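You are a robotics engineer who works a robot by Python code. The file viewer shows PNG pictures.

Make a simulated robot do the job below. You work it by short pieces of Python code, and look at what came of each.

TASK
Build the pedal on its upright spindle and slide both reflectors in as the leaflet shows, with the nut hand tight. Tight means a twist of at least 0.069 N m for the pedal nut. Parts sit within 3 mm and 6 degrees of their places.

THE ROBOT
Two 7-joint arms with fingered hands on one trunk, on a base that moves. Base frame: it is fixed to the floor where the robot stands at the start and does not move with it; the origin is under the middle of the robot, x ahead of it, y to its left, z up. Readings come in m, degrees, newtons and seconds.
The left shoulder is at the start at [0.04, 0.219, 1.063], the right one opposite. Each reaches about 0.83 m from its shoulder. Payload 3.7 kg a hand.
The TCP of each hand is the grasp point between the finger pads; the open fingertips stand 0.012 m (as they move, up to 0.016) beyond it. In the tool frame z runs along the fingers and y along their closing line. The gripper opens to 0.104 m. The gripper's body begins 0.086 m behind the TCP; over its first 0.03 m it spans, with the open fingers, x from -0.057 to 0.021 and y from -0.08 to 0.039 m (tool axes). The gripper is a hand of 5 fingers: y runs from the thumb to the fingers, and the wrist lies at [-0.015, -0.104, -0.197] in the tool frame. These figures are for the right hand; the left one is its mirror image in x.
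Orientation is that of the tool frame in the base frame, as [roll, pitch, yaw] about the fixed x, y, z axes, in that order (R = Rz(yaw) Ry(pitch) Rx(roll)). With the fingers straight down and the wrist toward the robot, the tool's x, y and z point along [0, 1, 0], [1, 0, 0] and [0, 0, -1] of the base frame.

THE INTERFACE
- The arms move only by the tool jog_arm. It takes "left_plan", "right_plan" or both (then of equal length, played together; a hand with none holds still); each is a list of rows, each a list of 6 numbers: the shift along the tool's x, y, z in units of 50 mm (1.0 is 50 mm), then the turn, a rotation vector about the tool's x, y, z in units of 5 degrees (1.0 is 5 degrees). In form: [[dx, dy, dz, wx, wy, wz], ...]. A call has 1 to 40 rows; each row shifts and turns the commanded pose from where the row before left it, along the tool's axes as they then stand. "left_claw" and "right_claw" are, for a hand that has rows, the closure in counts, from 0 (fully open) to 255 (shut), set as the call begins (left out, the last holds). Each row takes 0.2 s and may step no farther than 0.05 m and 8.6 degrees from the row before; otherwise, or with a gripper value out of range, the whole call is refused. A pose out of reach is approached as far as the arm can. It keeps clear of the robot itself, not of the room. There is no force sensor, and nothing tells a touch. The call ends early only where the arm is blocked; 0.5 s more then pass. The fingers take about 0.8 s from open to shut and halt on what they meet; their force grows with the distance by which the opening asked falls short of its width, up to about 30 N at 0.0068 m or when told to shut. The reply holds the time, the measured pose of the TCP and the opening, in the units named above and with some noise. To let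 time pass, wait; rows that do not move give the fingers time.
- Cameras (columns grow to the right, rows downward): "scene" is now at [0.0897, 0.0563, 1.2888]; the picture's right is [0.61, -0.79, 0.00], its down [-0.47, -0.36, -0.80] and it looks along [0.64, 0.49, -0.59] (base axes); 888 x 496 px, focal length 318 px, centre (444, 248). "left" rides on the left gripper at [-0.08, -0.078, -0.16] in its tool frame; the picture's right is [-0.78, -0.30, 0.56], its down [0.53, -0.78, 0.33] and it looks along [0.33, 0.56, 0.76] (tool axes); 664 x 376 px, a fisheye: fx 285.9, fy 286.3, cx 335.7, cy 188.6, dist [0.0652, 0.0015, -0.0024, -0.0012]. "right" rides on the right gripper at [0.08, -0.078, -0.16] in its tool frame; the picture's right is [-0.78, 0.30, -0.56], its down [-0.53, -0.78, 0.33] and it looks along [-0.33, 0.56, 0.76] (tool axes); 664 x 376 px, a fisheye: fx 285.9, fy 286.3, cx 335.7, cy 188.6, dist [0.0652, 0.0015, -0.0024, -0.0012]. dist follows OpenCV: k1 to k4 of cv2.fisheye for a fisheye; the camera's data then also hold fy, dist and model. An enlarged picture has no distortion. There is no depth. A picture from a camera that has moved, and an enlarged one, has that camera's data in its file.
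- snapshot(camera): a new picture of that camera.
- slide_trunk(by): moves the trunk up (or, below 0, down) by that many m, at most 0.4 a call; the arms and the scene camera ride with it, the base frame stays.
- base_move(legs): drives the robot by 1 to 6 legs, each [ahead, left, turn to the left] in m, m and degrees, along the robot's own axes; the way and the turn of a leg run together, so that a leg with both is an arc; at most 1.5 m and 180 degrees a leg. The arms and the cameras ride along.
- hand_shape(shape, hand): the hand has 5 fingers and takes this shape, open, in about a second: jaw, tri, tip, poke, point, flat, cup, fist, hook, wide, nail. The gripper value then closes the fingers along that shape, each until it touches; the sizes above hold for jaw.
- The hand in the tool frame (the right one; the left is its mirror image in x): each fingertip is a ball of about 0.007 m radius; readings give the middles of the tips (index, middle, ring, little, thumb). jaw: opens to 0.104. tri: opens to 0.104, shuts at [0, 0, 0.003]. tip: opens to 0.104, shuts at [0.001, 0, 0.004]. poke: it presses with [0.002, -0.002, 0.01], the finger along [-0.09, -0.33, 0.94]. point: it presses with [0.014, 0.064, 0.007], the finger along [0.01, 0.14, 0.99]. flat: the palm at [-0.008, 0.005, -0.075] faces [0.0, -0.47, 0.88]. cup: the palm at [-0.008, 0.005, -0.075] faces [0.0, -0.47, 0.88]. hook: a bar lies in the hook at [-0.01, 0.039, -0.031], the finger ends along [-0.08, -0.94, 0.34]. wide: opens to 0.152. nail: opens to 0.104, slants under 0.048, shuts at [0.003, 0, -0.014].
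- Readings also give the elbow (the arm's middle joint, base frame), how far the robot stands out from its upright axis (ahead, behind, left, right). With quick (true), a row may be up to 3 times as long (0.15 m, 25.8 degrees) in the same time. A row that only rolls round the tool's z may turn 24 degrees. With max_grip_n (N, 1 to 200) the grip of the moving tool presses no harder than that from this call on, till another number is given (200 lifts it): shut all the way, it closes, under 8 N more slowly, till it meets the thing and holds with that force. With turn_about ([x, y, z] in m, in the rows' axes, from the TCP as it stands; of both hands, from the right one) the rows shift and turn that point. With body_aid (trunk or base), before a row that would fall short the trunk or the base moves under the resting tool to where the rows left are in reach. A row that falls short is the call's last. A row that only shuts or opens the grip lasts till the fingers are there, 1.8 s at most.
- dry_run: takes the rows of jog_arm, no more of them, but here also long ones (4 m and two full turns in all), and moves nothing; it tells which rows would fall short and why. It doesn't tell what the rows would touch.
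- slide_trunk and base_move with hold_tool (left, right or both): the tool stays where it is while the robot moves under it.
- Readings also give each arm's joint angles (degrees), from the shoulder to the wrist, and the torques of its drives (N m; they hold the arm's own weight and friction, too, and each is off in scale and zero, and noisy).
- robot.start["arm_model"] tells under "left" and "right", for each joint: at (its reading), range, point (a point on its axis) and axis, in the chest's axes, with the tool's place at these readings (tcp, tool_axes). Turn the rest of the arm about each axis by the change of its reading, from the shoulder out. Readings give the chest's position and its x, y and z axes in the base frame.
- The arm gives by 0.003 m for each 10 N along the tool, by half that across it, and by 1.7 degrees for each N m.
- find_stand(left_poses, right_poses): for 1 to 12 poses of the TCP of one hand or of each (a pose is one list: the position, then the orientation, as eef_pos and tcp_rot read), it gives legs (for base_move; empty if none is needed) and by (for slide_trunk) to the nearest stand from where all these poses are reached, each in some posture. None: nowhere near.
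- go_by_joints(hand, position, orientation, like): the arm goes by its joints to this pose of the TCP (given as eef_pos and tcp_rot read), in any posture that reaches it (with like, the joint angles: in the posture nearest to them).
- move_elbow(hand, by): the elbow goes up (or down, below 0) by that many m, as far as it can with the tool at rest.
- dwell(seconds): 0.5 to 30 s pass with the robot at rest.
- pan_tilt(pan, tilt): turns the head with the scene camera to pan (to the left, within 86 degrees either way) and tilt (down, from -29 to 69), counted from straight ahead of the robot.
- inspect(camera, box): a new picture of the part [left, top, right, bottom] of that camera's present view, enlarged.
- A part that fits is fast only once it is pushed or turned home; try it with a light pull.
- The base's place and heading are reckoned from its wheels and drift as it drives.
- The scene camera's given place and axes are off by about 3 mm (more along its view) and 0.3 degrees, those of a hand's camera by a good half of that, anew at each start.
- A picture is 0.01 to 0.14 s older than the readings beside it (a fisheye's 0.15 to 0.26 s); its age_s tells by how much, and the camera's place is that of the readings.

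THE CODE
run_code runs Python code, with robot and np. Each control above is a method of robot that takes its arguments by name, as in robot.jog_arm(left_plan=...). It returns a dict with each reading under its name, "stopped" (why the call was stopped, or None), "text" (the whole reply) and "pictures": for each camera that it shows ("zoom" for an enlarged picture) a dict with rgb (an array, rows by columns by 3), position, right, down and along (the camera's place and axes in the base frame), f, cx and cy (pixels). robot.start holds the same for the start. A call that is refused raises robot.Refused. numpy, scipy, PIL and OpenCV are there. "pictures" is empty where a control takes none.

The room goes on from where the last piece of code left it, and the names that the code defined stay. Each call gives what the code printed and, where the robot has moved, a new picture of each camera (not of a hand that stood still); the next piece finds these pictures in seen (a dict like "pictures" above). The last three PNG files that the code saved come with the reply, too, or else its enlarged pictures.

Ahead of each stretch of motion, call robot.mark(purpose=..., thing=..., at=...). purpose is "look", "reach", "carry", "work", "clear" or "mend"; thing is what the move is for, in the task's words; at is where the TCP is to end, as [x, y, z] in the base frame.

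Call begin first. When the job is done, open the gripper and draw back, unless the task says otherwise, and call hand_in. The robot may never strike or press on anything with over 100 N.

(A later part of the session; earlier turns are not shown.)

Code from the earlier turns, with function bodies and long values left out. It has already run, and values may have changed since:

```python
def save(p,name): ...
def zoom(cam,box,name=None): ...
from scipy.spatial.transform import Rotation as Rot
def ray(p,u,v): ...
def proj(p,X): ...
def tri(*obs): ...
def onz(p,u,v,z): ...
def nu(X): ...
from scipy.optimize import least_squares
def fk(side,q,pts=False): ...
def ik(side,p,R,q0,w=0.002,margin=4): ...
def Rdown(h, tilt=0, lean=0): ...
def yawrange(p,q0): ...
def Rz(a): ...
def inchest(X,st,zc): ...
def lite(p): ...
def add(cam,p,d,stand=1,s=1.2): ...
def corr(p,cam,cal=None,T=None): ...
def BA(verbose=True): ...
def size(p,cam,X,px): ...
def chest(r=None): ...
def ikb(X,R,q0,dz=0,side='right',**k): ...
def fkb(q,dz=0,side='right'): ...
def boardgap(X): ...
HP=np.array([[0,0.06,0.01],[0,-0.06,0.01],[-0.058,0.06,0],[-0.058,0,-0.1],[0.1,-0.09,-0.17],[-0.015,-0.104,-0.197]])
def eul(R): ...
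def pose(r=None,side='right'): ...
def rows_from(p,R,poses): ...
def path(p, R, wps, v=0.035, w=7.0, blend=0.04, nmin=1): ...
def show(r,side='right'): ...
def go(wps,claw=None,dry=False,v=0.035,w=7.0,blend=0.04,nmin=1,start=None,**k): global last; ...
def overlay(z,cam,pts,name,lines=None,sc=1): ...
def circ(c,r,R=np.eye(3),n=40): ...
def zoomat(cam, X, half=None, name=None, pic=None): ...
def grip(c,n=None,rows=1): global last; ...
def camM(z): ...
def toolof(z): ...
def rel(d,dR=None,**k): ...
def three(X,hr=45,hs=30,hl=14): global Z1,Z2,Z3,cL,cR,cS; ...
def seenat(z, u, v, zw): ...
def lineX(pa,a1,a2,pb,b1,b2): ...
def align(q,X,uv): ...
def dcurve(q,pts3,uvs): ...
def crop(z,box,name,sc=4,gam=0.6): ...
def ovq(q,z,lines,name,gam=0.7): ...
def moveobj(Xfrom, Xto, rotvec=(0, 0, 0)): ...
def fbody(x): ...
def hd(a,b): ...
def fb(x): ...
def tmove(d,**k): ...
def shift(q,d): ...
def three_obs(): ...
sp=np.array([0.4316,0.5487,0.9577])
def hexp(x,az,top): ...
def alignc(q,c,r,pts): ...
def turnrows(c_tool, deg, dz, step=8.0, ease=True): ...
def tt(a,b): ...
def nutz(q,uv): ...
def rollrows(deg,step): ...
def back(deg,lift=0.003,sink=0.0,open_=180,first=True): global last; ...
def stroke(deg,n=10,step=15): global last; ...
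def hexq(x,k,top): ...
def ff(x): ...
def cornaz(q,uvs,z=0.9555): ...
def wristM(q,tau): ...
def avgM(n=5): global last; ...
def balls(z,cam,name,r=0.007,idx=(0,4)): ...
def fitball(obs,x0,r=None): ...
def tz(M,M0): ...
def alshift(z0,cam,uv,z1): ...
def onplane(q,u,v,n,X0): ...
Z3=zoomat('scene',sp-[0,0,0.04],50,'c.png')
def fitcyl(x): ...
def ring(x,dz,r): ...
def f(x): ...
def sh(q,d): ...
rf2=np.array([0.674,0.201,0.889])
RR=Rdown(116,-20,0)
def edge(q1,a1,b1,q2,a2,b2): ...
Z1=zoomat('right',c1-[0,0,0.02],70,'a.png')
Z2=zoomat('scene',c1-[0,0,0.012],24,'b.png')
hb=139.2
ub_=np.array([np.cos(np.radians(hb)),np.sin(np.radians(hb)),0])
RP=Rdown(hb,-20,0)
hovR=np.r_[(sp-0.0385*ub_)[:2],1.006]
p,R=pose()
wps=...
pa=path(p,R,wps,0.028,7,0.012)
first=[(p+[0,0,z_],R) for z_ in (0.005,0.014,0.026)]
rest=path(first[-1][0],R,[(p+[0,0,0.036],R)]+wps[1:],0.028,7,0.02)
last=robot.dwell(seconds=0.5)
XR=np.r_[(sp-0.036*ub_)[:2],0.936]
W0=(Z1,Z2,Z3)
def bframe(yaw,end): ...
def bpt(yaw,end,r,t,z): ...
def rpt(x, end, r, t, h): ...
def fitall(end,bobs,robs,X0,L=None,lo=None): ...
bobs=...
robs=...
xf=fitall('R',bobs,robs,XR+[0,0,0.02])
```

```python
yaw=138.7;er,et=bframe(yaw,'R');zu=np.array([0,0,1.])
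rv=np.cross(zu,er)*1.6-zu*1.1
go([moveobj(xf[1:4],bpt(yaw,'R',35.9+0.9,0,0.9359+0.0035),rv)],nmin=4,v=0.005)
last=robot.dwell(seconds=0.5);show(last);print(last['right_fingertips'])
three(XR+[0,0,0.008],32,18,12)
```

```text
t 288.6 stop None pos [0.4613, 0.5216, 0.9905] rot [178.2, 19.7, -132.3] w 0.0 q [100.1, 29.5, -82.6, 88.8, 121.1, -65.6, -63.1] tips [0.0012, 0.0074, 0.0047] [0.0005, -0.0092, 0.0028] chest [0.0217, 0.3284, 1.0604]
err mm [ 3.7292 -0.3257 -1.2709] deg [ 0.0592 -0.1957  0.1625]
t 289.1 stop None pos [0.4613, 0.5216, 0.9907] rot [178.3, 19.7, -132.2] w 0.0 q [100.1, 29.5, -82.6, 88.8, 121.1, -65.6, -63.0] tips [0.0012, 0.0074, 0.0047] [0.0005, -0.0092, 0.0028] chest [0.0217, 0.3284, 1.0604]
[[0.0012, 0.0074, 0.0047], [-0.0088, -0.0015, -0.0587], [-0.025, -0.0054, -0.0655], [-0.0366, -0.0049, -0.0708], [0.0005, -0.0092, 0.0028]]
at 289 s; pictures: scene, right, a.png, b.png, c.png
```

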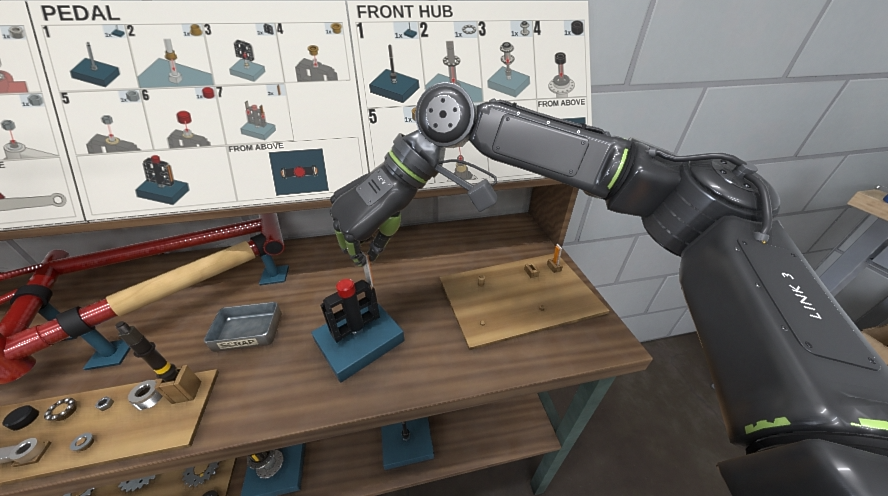

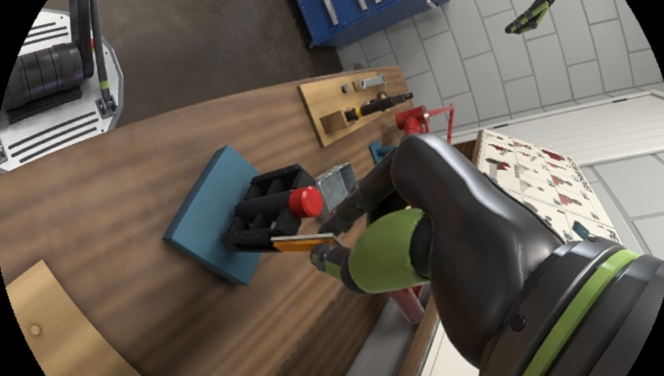

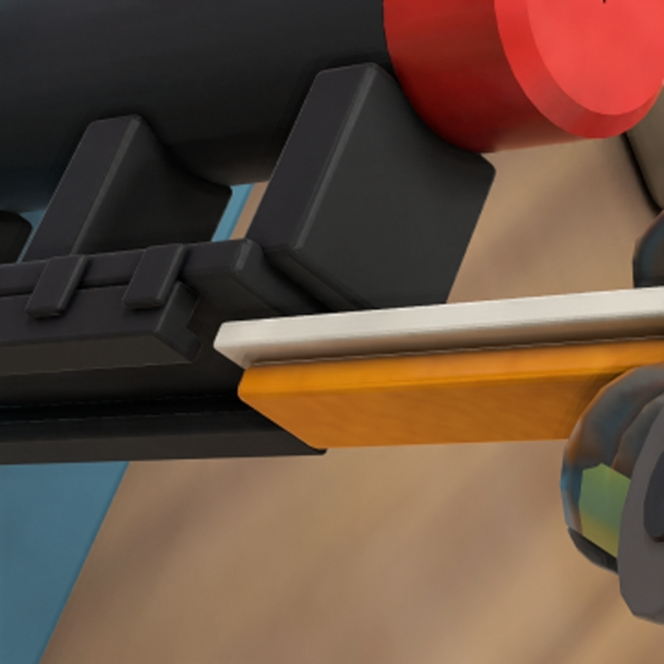

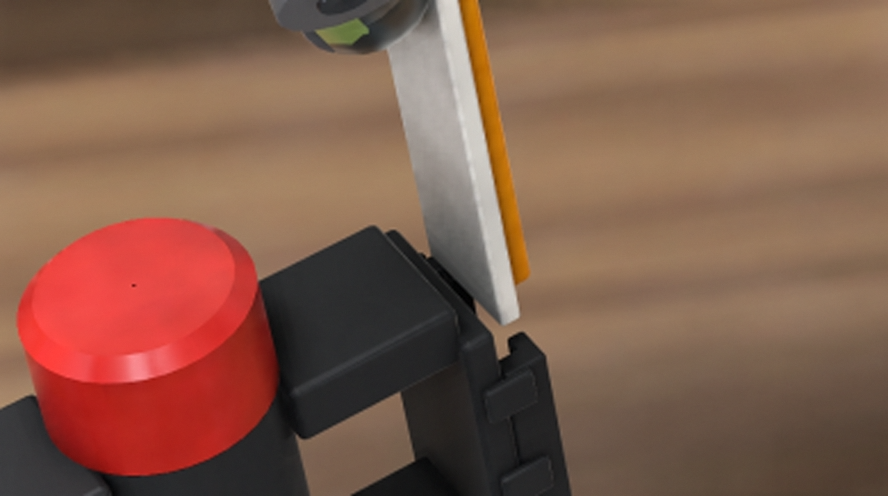

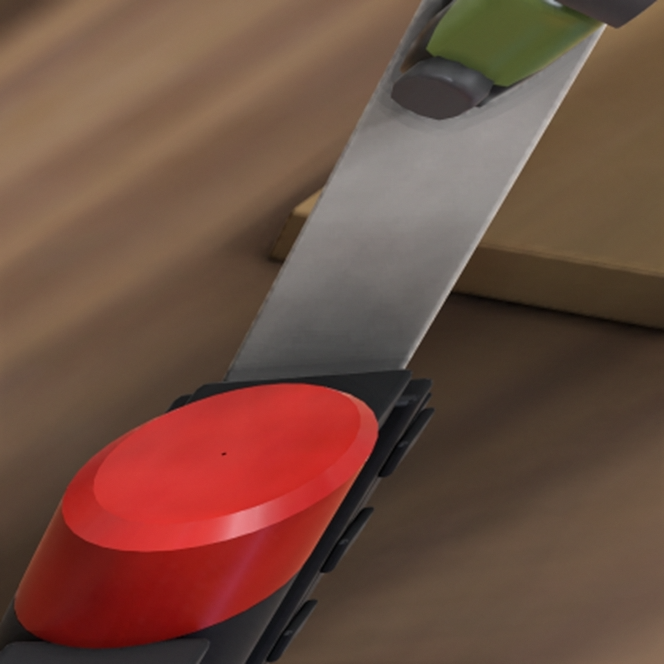

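```python
W1=(zoomat('right',XR+[0,0,0.055],32,'a.png'),zoomat('scene',XR+[0,0,0.055],18,'b.png'),zoomat('left',XR+[0,0,0.055],12,'c.png'))
print(last['right_eef_pos'],toolof(Z1)[0])
```

```text
[0.4613, 0.5216, 0.9907] [0.4623 0.522  0.9914]
at 289 s; pictures: a.png, b.png, c.png
```

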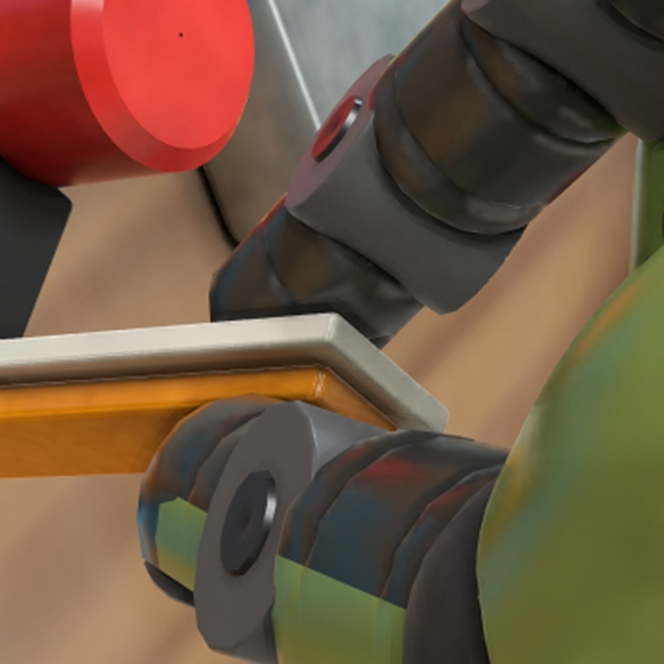

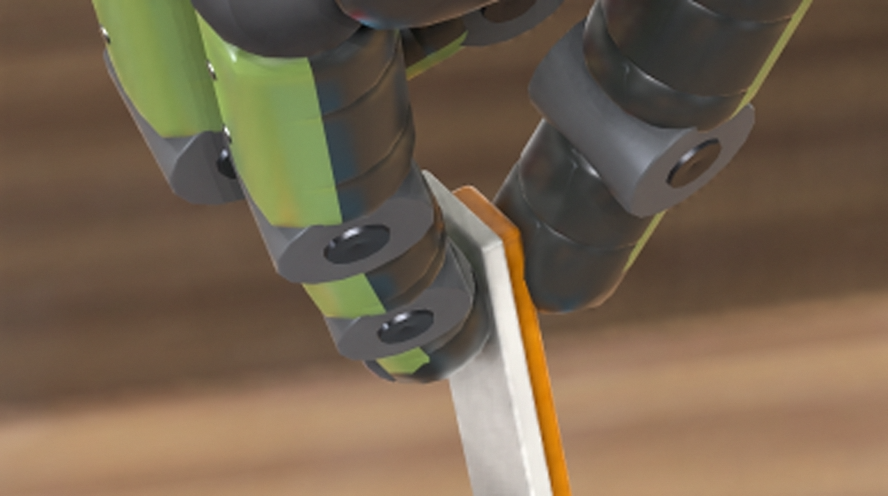

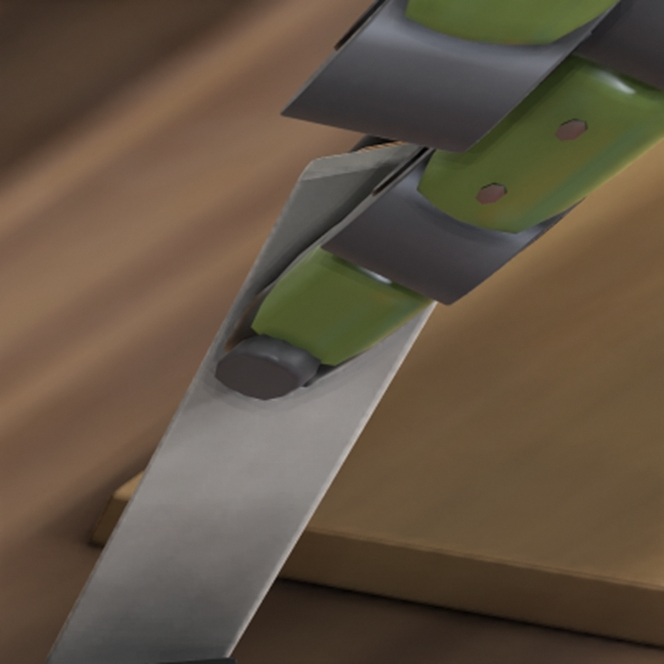

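```python
def fitall(end,bobs,robs,X0,L=0.0595,lo=0.0024,eobs=()):
    cams=['right','scene','left']
    def cam(z,c,x):
        k=cams.index(c);q=corr(z,c);d=X0-q['position'];d/=np.linalg.norm(d);e1=np.cross(d,[0,0,1.]);e1/=np.linalg.norm(e1);e2=np.cross(d,e1)
        q['position']=q['position']+e1*x[9+2*k]+e2*x[10+2*k];return q
    def f(x):
        o=[]
        for z,c,lst in bobs:
            q=cam(z,c,x)
            for P,uv in lst:
                X=bpt(hb+np.degrees(x[0]),end,*P);a,d=ray(q,*uv);w=X-a;o+=list(w-d*(w@d))
        for z,c,lst in robs:
            q=cam(z,c,x)
            for (r_,t_,h_),uv in lst:
                a,d=ray(q,*uv)
                if h_=='E':
                    X=rpt(x,end,r_,t_,0);n=np.cross(d,rpt(x,end,r_,t_,50)-X);n/=np.linalg.norm(n);o+=[(X-a)@n,0,0];continue
                h_={'T':x[7]*1000,'lo':x[8]*1000,'LT':x[7]*1000-2.4}.get(h_,h_)
                X=rpt(x,end,r_,t_,h_);w=X-a;o+=list(w-d*(w@d))
        o+=list(x[9:]*0.03)+[(x[7]-L)*1,(x[8]-lo)*1]
        return np.array(o)*1000
    s=least_squares(f,np.r_[0,X0,0,0,0,0.06,0.003,np.zeros(6)],x_scale=[.02]+[.001]*3+[.02]*3+[.001]*8);x=s.x
    yaw=hb+np.degrees(x[0]);er,et=bframe(yaw,end);d=x[1:4]-bpt(yaw,end,35.9,0,0.9359);up=Rot.from_rotvec(x[4:7]).as_matrix()[:,2]
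    print('body yaw %.1f; lower end: out %.2f near %.2f above %.2f mm; lean of top out %.1f near %.1f, twist %.1f deg; L %.1f lens from %.1f'%(yaw,d@er*1000,d@et*1000,d[2]*1000,np.degrees(up@er),np.degrees(up@et),np.degrees(x[6]-x[0]),x[7]*1000,x[8]*1000))
    print('res',np.linalg.norm(s.fun[:-8].reshape(-1,3),axis=1).round(1),'shift',(x[9:]*1000).round(1));return x
bobs=[(Z1,'right',[((34,11,.9424),(232,270)),((31,9,.946),(295,250)),((39.6,11.2,.936),(157,335)),((39.6,6.1,.936),(191,363)),((37.6,6.1,.936),(202,345)),((39.6,-11.2,.936),(325,454))]),
(W1[0],'right',[((0,0,.962),(181,34))]),
(Z2,'scene',[((0,0,.962),(134,285)),((31,-9,.946),(376,226)),((31,9,.946),(456,315)),((34,-11,.9424),(397,231)),((34,11,.9424),(491,335)),((39.6,11.2,.936),(545,356)),((39.6,6.1,.936),(523,332)),((37.6,6.1,.936),(508,339))]),
(Z3,'left',[((0,0,.962),(224,454)),((31,-9,.946),(201,385)),((31,9,.946),(409,370)),((34,11,.9424),(430,379))])]
robs=[(Z1,'right',[((-1.3,7.75,0),(222,323)),((1.3,7.75,0),(212,348)),((4.5,5,'lo'),(237,398)),((4.5,-5,'lo'),(316,449))]),
(Z2,'scene',[((-1.3,7.75,0),(503,325)),((1.3,7.75,0),(520,317)),((4.5,5,'lo'),(530,276)),((-1.3,-7.75,'E'),(430,250))]),
(Z3,'left',[((-1.3,-7.75,'E'),(228,378)),((-1.3,7.75,'E'),(408,366)),((-1.3,7.75,'E'),(603,27))]),
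(W1[0],'right',[((-1.3,7.75,'T'),(335,313)),((1.3,7.75,'T'),(322,343)),((-1.3,-7.75,'T'),(449,411))]),
(W1[1],'scene',[((-1.3,7.75,'T'),(482,250)),((1.3,7.75,'T'),(503,241)),((-1.3,-7.75,'T'),(420,174))]),
(W1[2],'left',[((-1.3,-7.75,'T'),(299,181))])]
xf=fitall('R',bobs,robs,XR+[0,0,0.004])
```

```text
body yaw 138.5; lower end: out 1.87 near -0.25 above 3.31 mm; lean of top out -0.0 near -0.1, twist 1.1 deg; L 59.3 lens from 2.4
res [0.2 0.5 0.3 0.5 0.4 0.2 0.3 0.6 0.3 0.2 0.3 0.1 0.3 0.4 0.3 0.8 0.3 0.3 0.2 0.2 0.1 0.2 0.2 0.3 0.2 0.1 0.3 0.1 0.4 0.  0.1 0.3 0.3 0.2 0.3 1.1 0.7] shift [-2.9 -1.9 -0.2 -1.5 -0.5 -0.3]
at 289 s; pictures: none, as the robot has not moved
```

```python
robot.mark(purpose='work',thing='first reflector',at=[0.460,0.523,0.962])
p,R=pose();a=p-er*0.0024+et*0.00025
last=robot.jog_arm(right_plan=rows_from(p,R,[(p+(a-p)*0.6,R),(a,R),(a-[0,0,0.001],R),(a-[0,0,0.0035],R),(a-[0,0,0.0065],R)]));show(last)
last=robot.dwell(seconds=0.5);show(last);print(last['right_fingertips'],wristM(last['right_joint angles'],last['right_joint torques']))
three(XR+[0,0,0.012],40,20,12)
```

```text
t 290.4 stop None pos [0.4586, 0.5241, 0.9852] rot [178.4, 19.8, -132.2] w 0.0 q [99.5, 29.4, -82.8, 89.3, 120.5, -64.9, -62.7] tips [0.0012, 0.0074, 0.0047] [0.0014, -0.0093, 0.0034] chest [0.0217, 0.3284, 1.0604]
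t 290.9 stop None pos [0.4586, 0.5241, 0.9852] rot [178.4, 19.6, -132.3] w 0.0 q [99.5, 29.4, -82.8, 89.3, 120.5, -64.9, -62.8] tips [0.0012, 0.0074, 0.0047] [0.0014, -0.0093, 0.0034] chest [0.0217, 0.3284, 1.0604]
[[0.0012, 0.0074, 0.0047], [-0.0088, -0.0015, -0.0587], [-0.0252, -0.003, -0.0648], [-0.0366, -0.0049, -0.0708], [0.0014, -0.0093, 0.0034]] [-0.7412 -0.2282  0.2973]
at 291 s; pictures: scene, right, a.png, b.png, c.png
```

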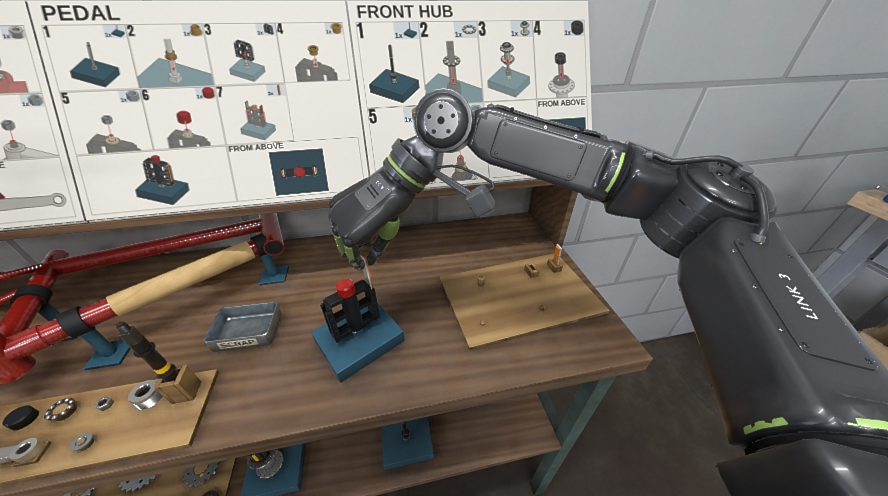

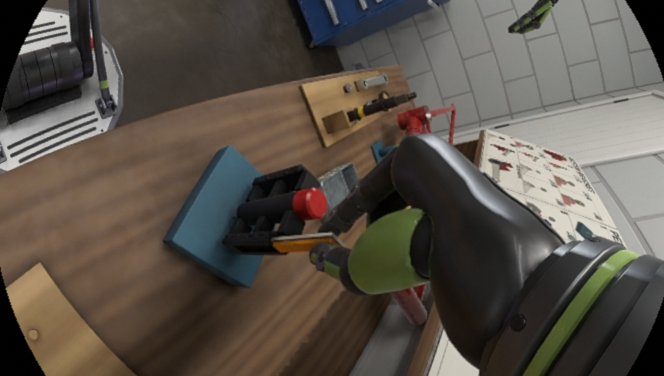

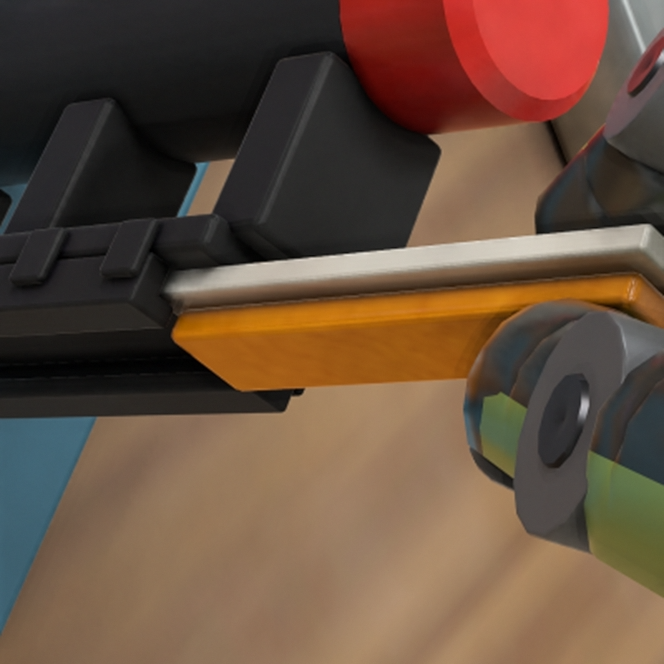

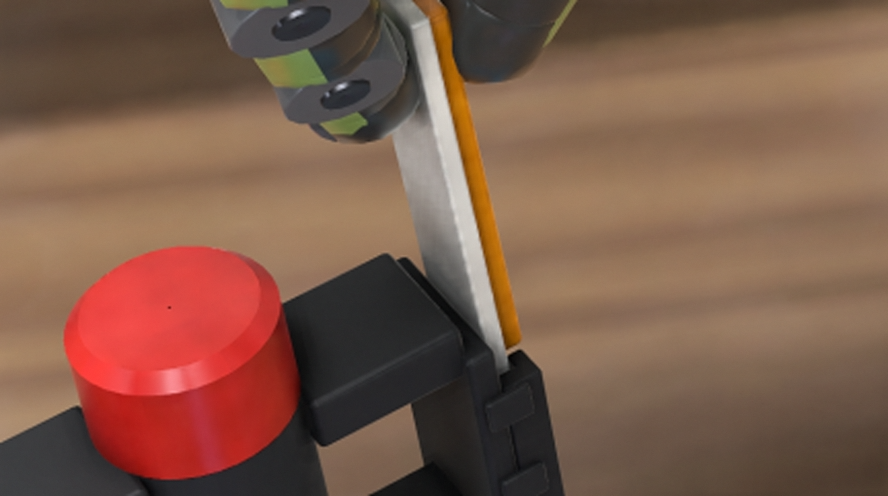

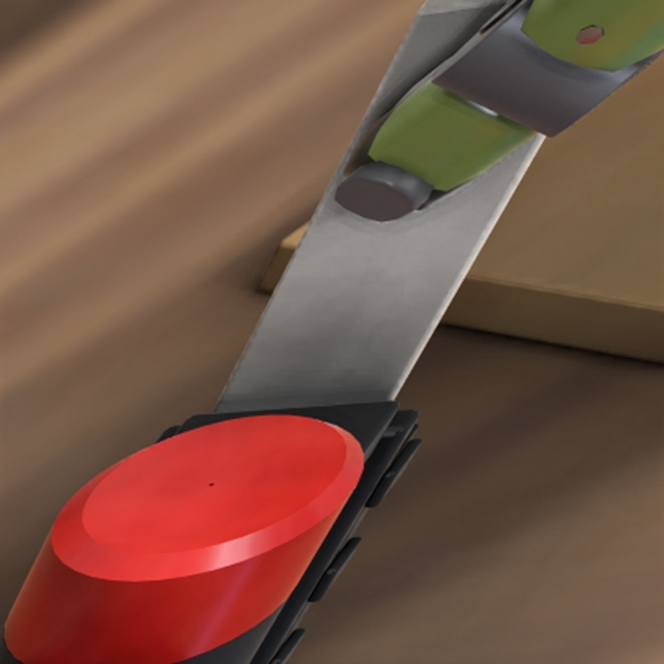

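```python
p,R=pose()
go([(p+er*0.0004-[0,0,0.021],R)],v=0.006)
last=robot.dwell(seconds=0.5);show(last);print(last['right_fingertips'],wristM(last['right_joint angles'],last['right_joint torques']))
three(XR+[0,0,0.005],55,26,12)
```

```text
t 292.2 stop None pos [0.4592, 0.5235, 0.9644] rot [178.3, 19.8, -132.2] w 0.0 q [97.3, 30.0, -83.4, 90.8, 118.7, -63.0, -63.0] tips [0.0012, 0.0074, 0.0047] [0.0, -0.0081, 0.0027] chest [0.0217, 0.3284, 1.0604]
err mm [ 0.2995 -0.336   0.2   ] deg [0.1337 0.1972 0.0999]
t 292.7 stop None pos [0.4592, 0.5237, 0.9645] rot [178.4, 19.7, -132.2] w 0.0 q [97.3, 30.0, -83.4, 90.7, 118.7, -63.0, -63.0] tips [0.0012, 0.0074, 0.0047] [0.0, -0.0081, 0.0027] chest [0.0217, 0.3284, 1.0604]
[[0.0012, 0.0074, 0.0047], [-0.0088, -0.0015, -0.0587], [-0.0252, -0.003, -0.0648], [-0.0366, -0.0049, -0.0708], [0.0, -0.0081, 0.0027]] [-0.7268 -0.2598  0.2334]
at 293 s; pictures: scene, right, a.png, b.png, c.png
```

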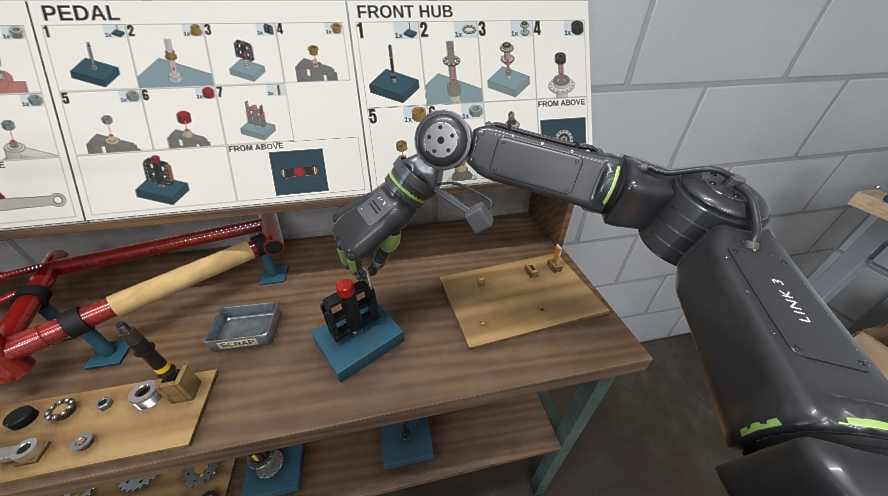

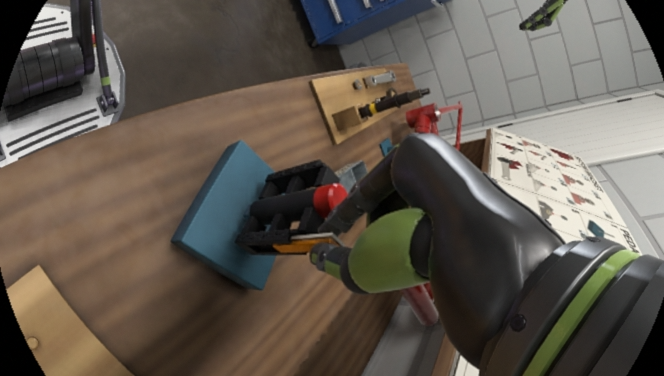

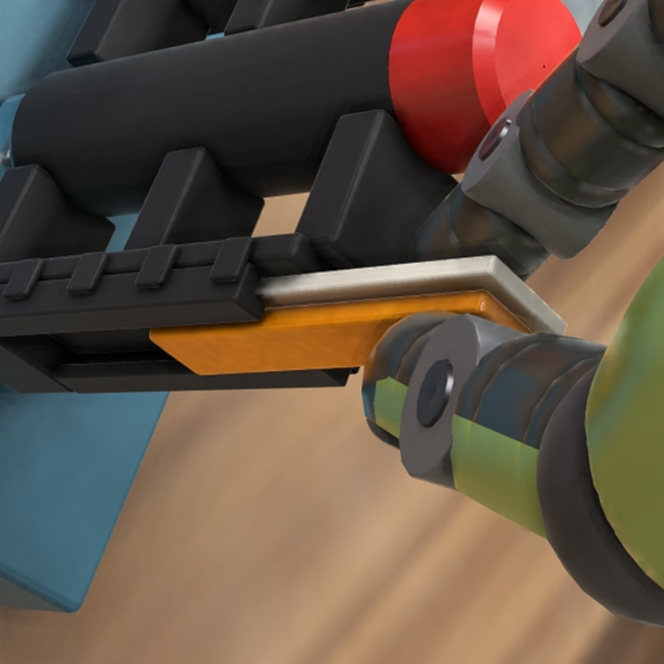

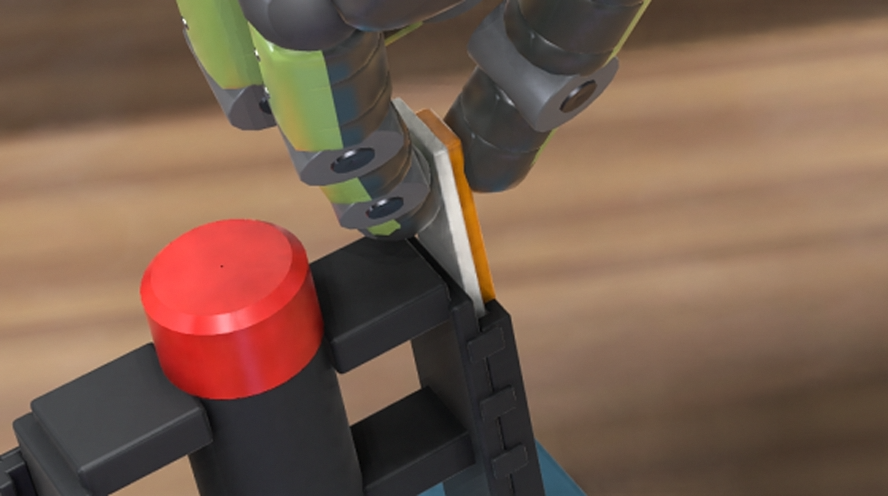

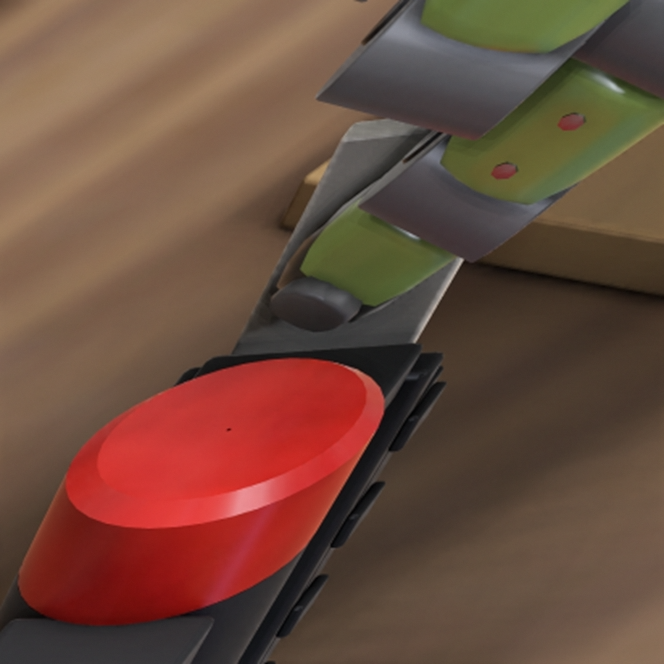

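```python
last=robot.jog_arm(right_plan=[[0]*6],right_claw=218);show(last)
last=robot.dwell(seconds=0.5);show(last)
three(XR+[0,0,-0.01],55,30,14)
```

```text
t 294.0 stop None pos [0.4591, 0.5238, 0.9646] rot [178.3, 19.8, -132.3] w 0.0138 q [97.3, 29.9, -83.4, 90.8, 118.7, -63.1, -63.0] tips [0.0008, 0.0155, 0.0039] [-0.0008, -0.0158, 0.003] chest [0.0217, 0.3284, 1.0604]
t 294.5 stop None pos [0.4591, 0.5237, 0.9646] rot [178.3, 19.7, -132.3] w 0.0138 q [97.3, 29.9, -83.4, 90.8, 118.7, -63.0, -63.0] tips [0.0008, 0.0155, 0.0039] [-0.0008, -0.0158, 0.003] chest [0.0217, 0.3284, 1.0604]
at 294 s; pictures: scene, right, a.png, b.png, c.png
```

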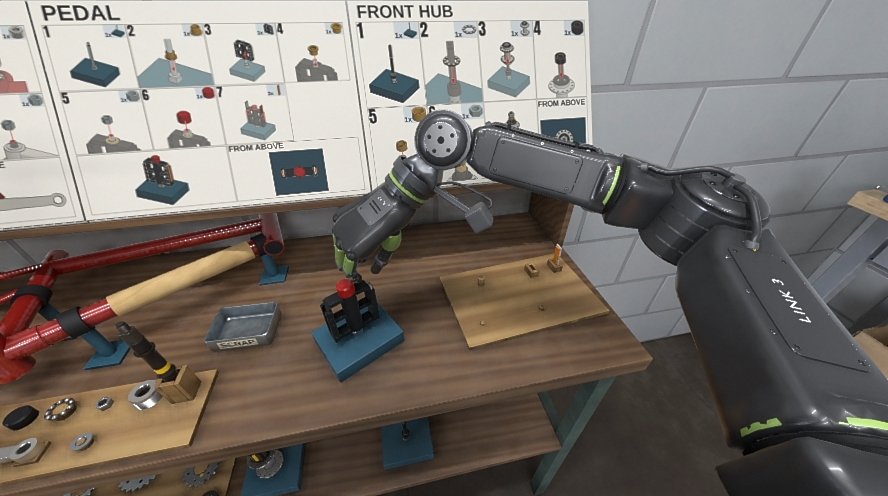

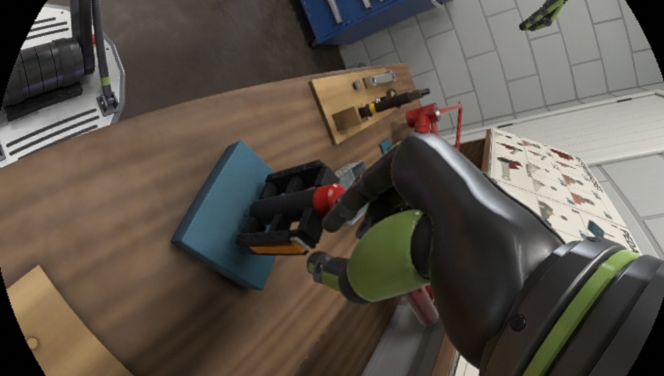

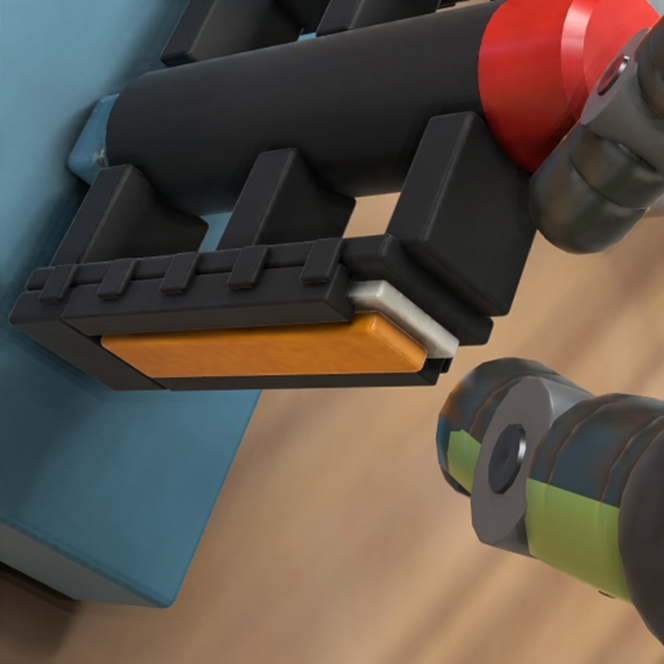

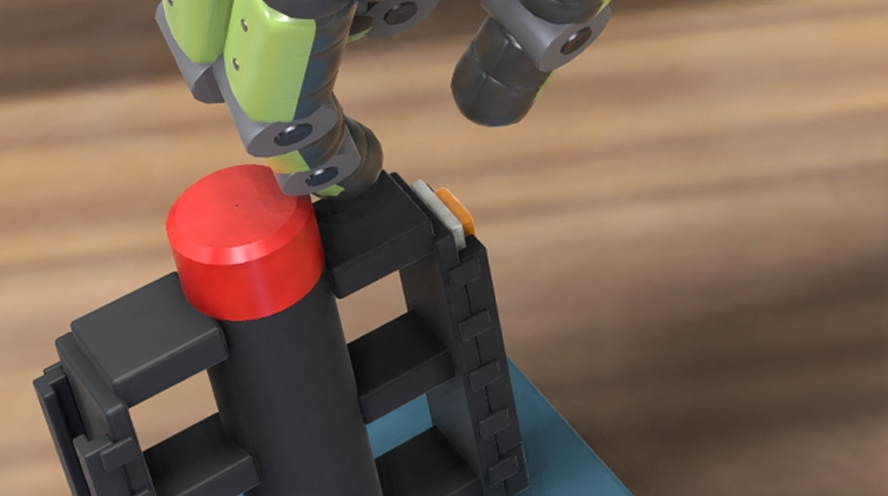

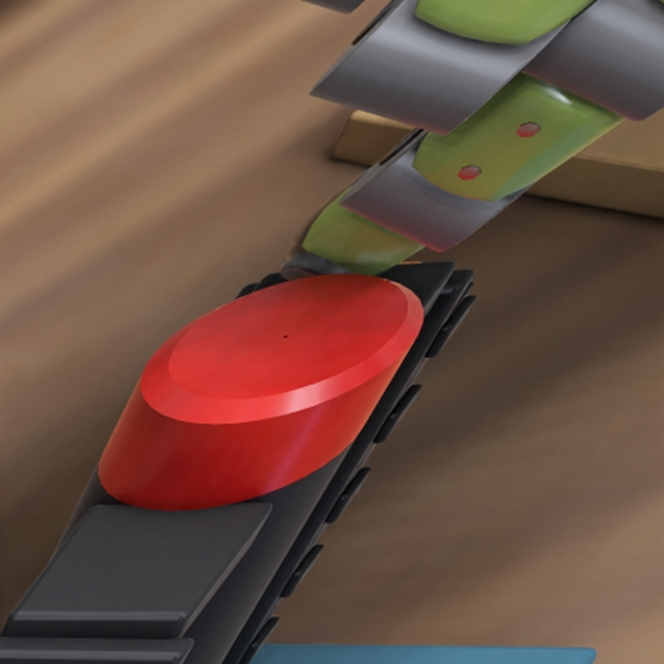

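```python
bobs=[(Z1,'right',[((34,11,.9424),(378,254)),((31,9,.946),(424,241)),((39.6,11.2,.936),(321,302)),((39.6,6.1,.936),(347,322)),((39.6,-11.2,.936),(435,385)),((31,-9,.946),(503,315))]),
(Z2,'scene',[((0,0,.962),(237,205)),((31,-9,.946),(384,171)),((31,9,.946),(431,224)),((34,11,.9424),(452,238)),((39.6,11.2,.936),(484,249))]),
(Z3,'left',[((0,0,.962),(286,336)),((31,9,.946),(454,263)),((34,11,.9424),(473,270))])]
robs=[(Z1,'right',[((4.5,5,'lo'),(99,343)),((4.5,-5,'lo'),(152,378)),((-1.3,7.75,'T'),(384,281)),((1.3,7.75,'T'),(377,299)),((-1.3,-7.75,'T'),(459,341)),((1.3,-7.75,'T'),(453,358)),((4.5,5,'LT'),(368,333)),((4.5,-5,'LT'),(420,372))]),
(Z2,'scene',[((-1.3,7.75,'T'),(451,230)),((1.3,7.75,'T'),(463,225)),((-1.3,-7.75,'T'),(410,184)),((1.3,-7.75,'T'),(422,179)),((4.5,5,'LT'),(472,216)),((4.5,-5,'LT'),(445,187))])]
xg=fitall('R',bobs,robs,XR-[0,0,0.053])
ZB=zoomat('right',bpt(yaw,'R',39,0,0.884),16,'a.png')
ZL=zoom('scene',[140,150,185,185],'b.png')
```

```text
body yaw 138.0; lower end: out -0.05 near -0.57 above -54.62 mm; lean of top out 0.4 near 0.3, twist 1.1 deg; L 59.6 lens from 2.3
res [0.4 0.7 0.6 0.6 0.2 0.2 0.8 0.2 0.1 0.3 0.3 0.7 0.3 0.4 0.4 0.3 0.1 0.  0.1 0.1 0.1 0.3 0.1 0.3 0.1 0.1 0.1 0.2] shift [-0.6 -1.7  0.6 -1.6 -0.4 -0.5]
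at 294 s; pictures: a.png, b.png
```

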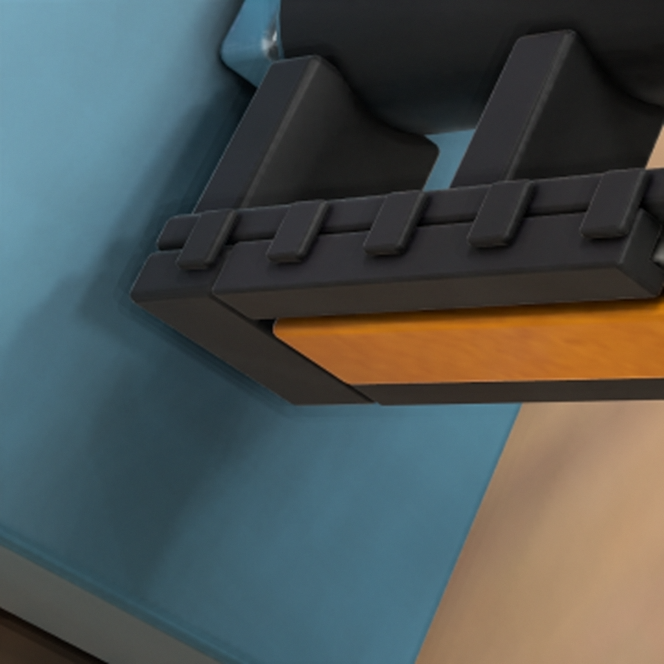

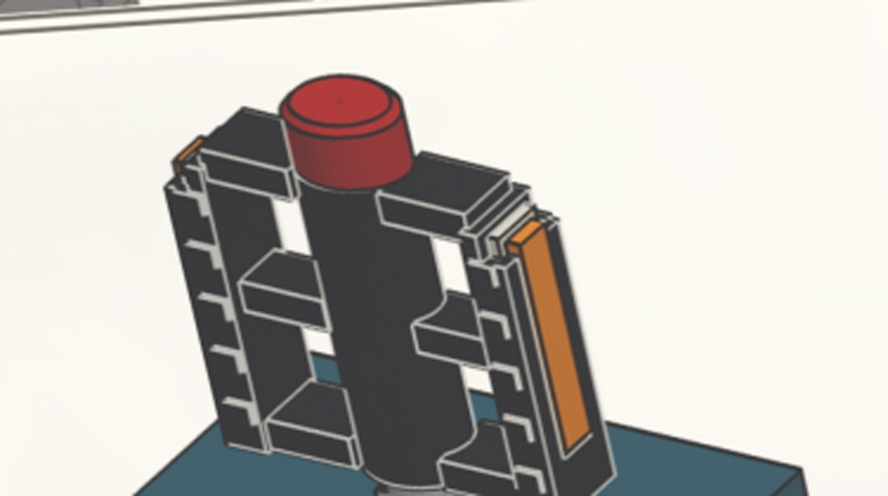

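```python
q=corr(ZB,'right');X0=XR-[0,0,0.053];d=X0-q['position'];d/=np.linalg.norm(d);e1=np.cross(d,[0,0,1.]);e1/=np.linalg.norm(e1);e2=np.cross(d,e1);q['position']=q['position']+e1*xg[9]+e2*xg[10]
yaw=138.0;er,et=bframe(yaw,'R')
def onT(uv,t):
    X=onplane(q,*uv,et,bpt(yaw,'R',0,t,0));return ((X-sp)@er*1000).round(1),X[2].round(4)
print('seam near',onT((213,294),11.1),'seam far',onT((377,403),-11.1),'body bottom near',onT((130,298),11.1),'rail top near',onT((622,268),11.1))
print('lens bottom near',onT((272,328),4.5),'far',onT((346,385),-5.5))
```

```text
seam near (np.float64(40.0), np.float64(0.8821)) seam far (np.float64(39.4), np.float64(0.8812)) body bottom near (np.float64(39.9), np.float64(0.8687)) rail top near (np.float64(40.1), np.float64(0.9366))
lens bottom near (np.float64(39.9), np.float64(0.8832)) far (np.float64(40.5), np.float64(0.8834))
at 294 s; pictures: none, as the robot has not moved
```

```python
robot.mark(purpose='reach',thing='second reflector',at=[0.673,0.200,0.884])
p,R=pose();hov2=np.array([0.6735,0.2015,0.911])
wps=[(p+[0.004,-0.004,0.022],R),(np.array([0.56,0.36,0.975]),Rdown(125,-20)),(hov2+[-0.018,0.005,0.02],RR),(hov2,RR)]
pa=path(p,R,wps,0.03,7,0.04);print(min(boardgap(X+R_@h) for X,R_ in pa for h in HP))
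go(wps,v=0.03,dry=True)
last=robot.jog_arm(right_plan=rows_from(p,R,pa[:2]));p2,R2=pose() if False else (None,None)
last=robot.jog_arm(right_plan=rows_from(pa[1][0],pa[1][1],pa[2:]),right_claw=190) if False else last
show(last)
```

```text
0.023544010197829063
every row is in reach
right fingertips at the last pose, as now bent (base frame): [[0.666, 0.215, 0.906], [0.666, 0.194, 0.957], [0.679, 0.197, 0.971], [0.688, 0.2, 0.981], [0.68, 0.187, 0.907]]
t 295.5 stop None pos [0.4721, 0.5038, 0.9842] rot [178.6, 20.1, -133.6] w 0.0138 q [100.0, 32.9, -83.4, 90.6, 120.9, -65.0, -63.6] tips [0.0008, 0.0155, 0.0039] [-0.0008, -0.0158, 0.003] chest [0.0216, 0.3281, 1.0599]
at 296 s; pictures: scene, right
```

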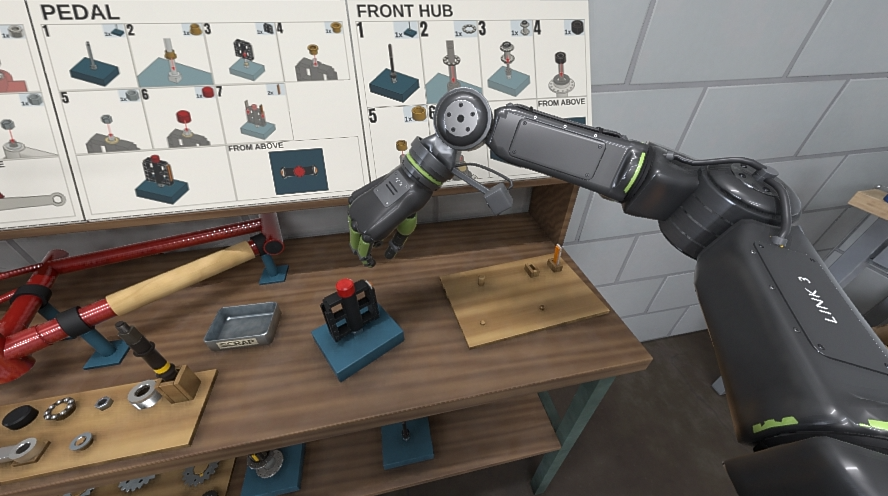

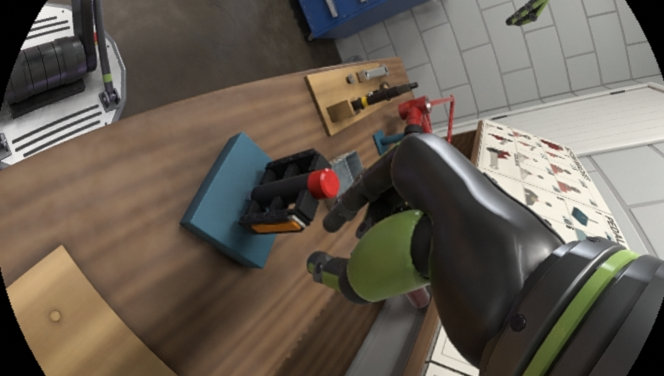

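```python
go(wps[1:],v=0.03,claw=188)
last=robot.dwell(seconds=0.5);show(last);print(last['right_fingertips'])
Z1=zoomat('right',rf2-[0,0,0.02],60,'a.png');Z2=zoomat('scene',rf2-[0,0,0.012],22,'b.png')
```

```text
t 298.9 stop None pos [0.6724, 0.1989, 0.9101] rot [179.8, 20.1, -154.1] w 0.0238 q [88.2, 62.0, -80.2, 67.5, 123.2, -78.2, -95.7] tips [0.0003, 0.0218, 0.0047] [-0.0007, -0.0207, 0.0031] chest [0.022, 0.327, 1.0668]
err mm [-1.1 -2.6 -0.9] deg [ 0.1657  0.1002 -0.0938]
t 299.4 stop None pos [0.6737, 0.1989, 0.9099] rot [179.9, 20.1, -154.2] w 0.0238 q [88.3, 61.9, -80.2, 67.4, 123.1, -78.2, -95.7] tips [0.0003, 0.0218, 0.0047] [-0.0007, -0.0207, 0.0031] chest [0.0221, 0.3271, 1.0668]
[[0.0003, 0.0218, 0.0047], [-0.0079, -0.0024, -0.0473], [-0.0256, -0.0071, -0.0547], [-0.0353, -0.009, -0.0624], [-0.0007, -0.0207, 0.0031]]
at 299 s; pictures: scene, right, a.png, b.png
```

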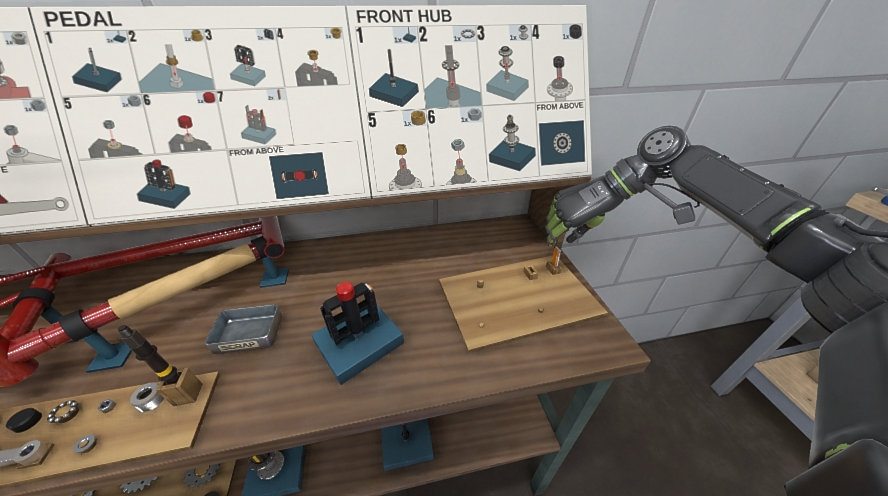

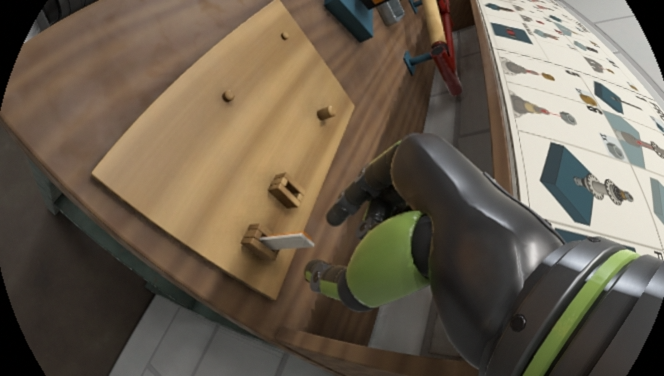

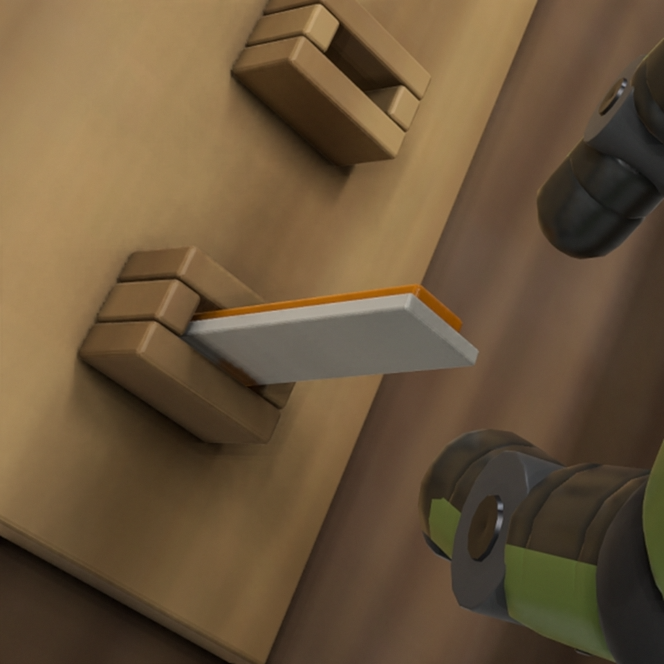

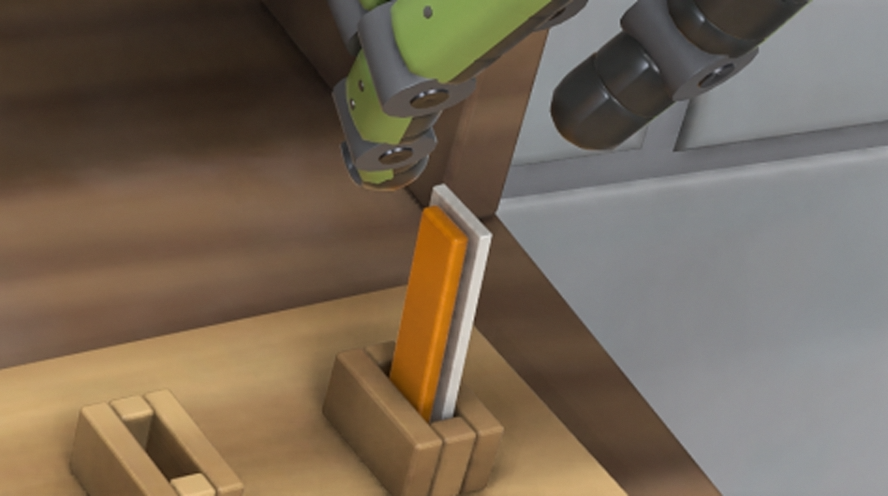

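```python
cR,cS=corr(Z1,'right'),corr(Z2,'scene')
pp_={'near lensside':((413,293),(479,239)),'near back':((406,309),(492,235)),'far lensside':((479,351),(433,187)),'far back':((474,365),(444,184)),'lens near':((419,284),(452,243)),'lens far':((463,322),(424,210))}
T_={}
for k,(a,b) in pp_.items():
    X,e=tri((cR,*a),(cS,*b));T_[k]=X;print(k,X,e.round(2))
c2=np.mean([T_[k] for k in list(T_)[:4]],0);print(c2,hd(T_['near back'],T_['far back'])+90,hd(T_['near lensside'],T_['far lensside'])+90)
A_=Rdown(116)
for k in T_:print(k,(A_.T@(T_[k]-c2)*1000).round(1))
print('edge dir (x,y,zdown)',A_.T@edge(cR,(413,293),(192,321),cS,(479,239),(441,418)),A_.T@edge(cR,(406,309),(186,335),cS,(492,235),(454,415)))
pt,Rt=toolof(Z1);p,R=pose();print('tool',Rt.T@(c2-pt),pt-p)
oi=[(cR,[(537,207),(543,235),(562,255),(585,259),(612,246)]),(cS,[(356,180),(382,191),(410,184),(430,160)])]
ot=[(cR,[(418,495),(428,462),(455,437),(487,429)]),(cS,[(551,108),(562,135),(592,150),(618,145),(558,85)])]
for o,i in ((oi,0),(ot,4)):
    X0=pt+Rt@np.array(last['right_fingertips'][i]);x,e=fitball(o,X0,None);print(i,(A_.T@(x[:3]-c2)*1000).round(1),x[3],e,(A_.T@(X0-c2)*1000).round(1))
```

```text
near lensside [0.6689 0.1985 0.8861] [0.07 0.07]
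near back [0.67   0.1961 0.8863] [0.06 0.06]
far lensside [0.6831 0.2052 0.8863] [0.06 0.06]
far back [0.684  0.2031 0.8865] [0.11 0.11]
lens near [0.67   0.2026 0.8836] [0.09 0.09]
lens far [0.6791 0.2068 0.8839] [0.06 0.06]
[0.6765 0.2007 0.8863] 116.5199405594474 115.24569371015201
near lensside [7.8 1.3 0.2]
near back [ 7.9 -1.3 -0. ]
far lensside [-7.9  1.1 -0. ]
far back [-7.8 -1.2 -0.2]
lens near [5.  4.5 2.7]
lens far [-5.   4.3  2.4]
edge dir (x,y,zdown) [-0.0006 -0.0676  0.9977] [ 0.0022 -0.069   0.9976]
tool [0.0061 0.0022 0.0232] [ 0.0018 -0.0012  0.0003]
0 [ -0.4  19.3 -17.3] 0.006949007442022168 0.4029639675420388 [  0.9  19.6 -19.4]
4 [  0.2 -23.9 -19. ] 0.008246842838924032 0.6055562812194515 [  0.6 -22.9 -21.2]
at 299 s; pictures: none, as the robot has not moved
```

```python
p,R=pose();d=A_@np.array([0.0,-0.0002,0.0272])
go([(p+d,R)],v=0.012,claw=200)
grip(255,7)
last=robot.dwell(seconds=0.5);show(last);print(last['right_fingertips'])
Z1=zoomat('right',c2-[0,0,0.02],60,'a.png');Z2=zoomat('scene',c2-[0,0,0.012],22,'b.png')
```

```text
t 301.0 stop None pos [0.6722, 0.1995, 0.884] rot [179.9, 20.1, -154.2] w 0.0204 q [84.7, 62.3, -80.0, 68.3, 123.1, -75.3, -97.3] tips [-0.0002, 0.0186, 0.0041] [-0.0001, -0.0194, 0.0029] chest [0.0221, 0.3271, 1.0668]
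err mm [-1.5877  0.7798  1.3   ] deg [0. 0. 0.]
t 302.5 stop None pos [0.6727, 0.2007, 0.8837] rot [179.8, 20.2, -154.2] w 0.0 q [84.7, 62.2, -79.9, 68.2, 123.2, -75.3, -97.4] tips [0.0031, 0.0032, 0.0041] [-0.0003, -0.0123, 0.0019] chest [0.0219, 0.3272, 1.0668]
t 303.0 stop None pos [0.6726, 0.2007, 0.8837] rot [179.8, 20.1, -154.2] w 0.0 q [84.7, 62.2, -79.9, 68.2, 123.2, -75.3, -97.4] tips [0.0031, 0.0032, 0.0041] [-0.0003, -0.0123, 0.0019] chest [0.0219, 0.3272, 1.0668]
[[0.0031, 0.0032, 0.0041], [-0.0074, -0.0031, -0.0565], [-0.0253, -0.0064, -0.0637], [-0.036, -0.0086, -0.0672], [-0.0003, -0.0123, 0.0019]]
at 303 s; pictures: scene, right, a.png, b.png
```

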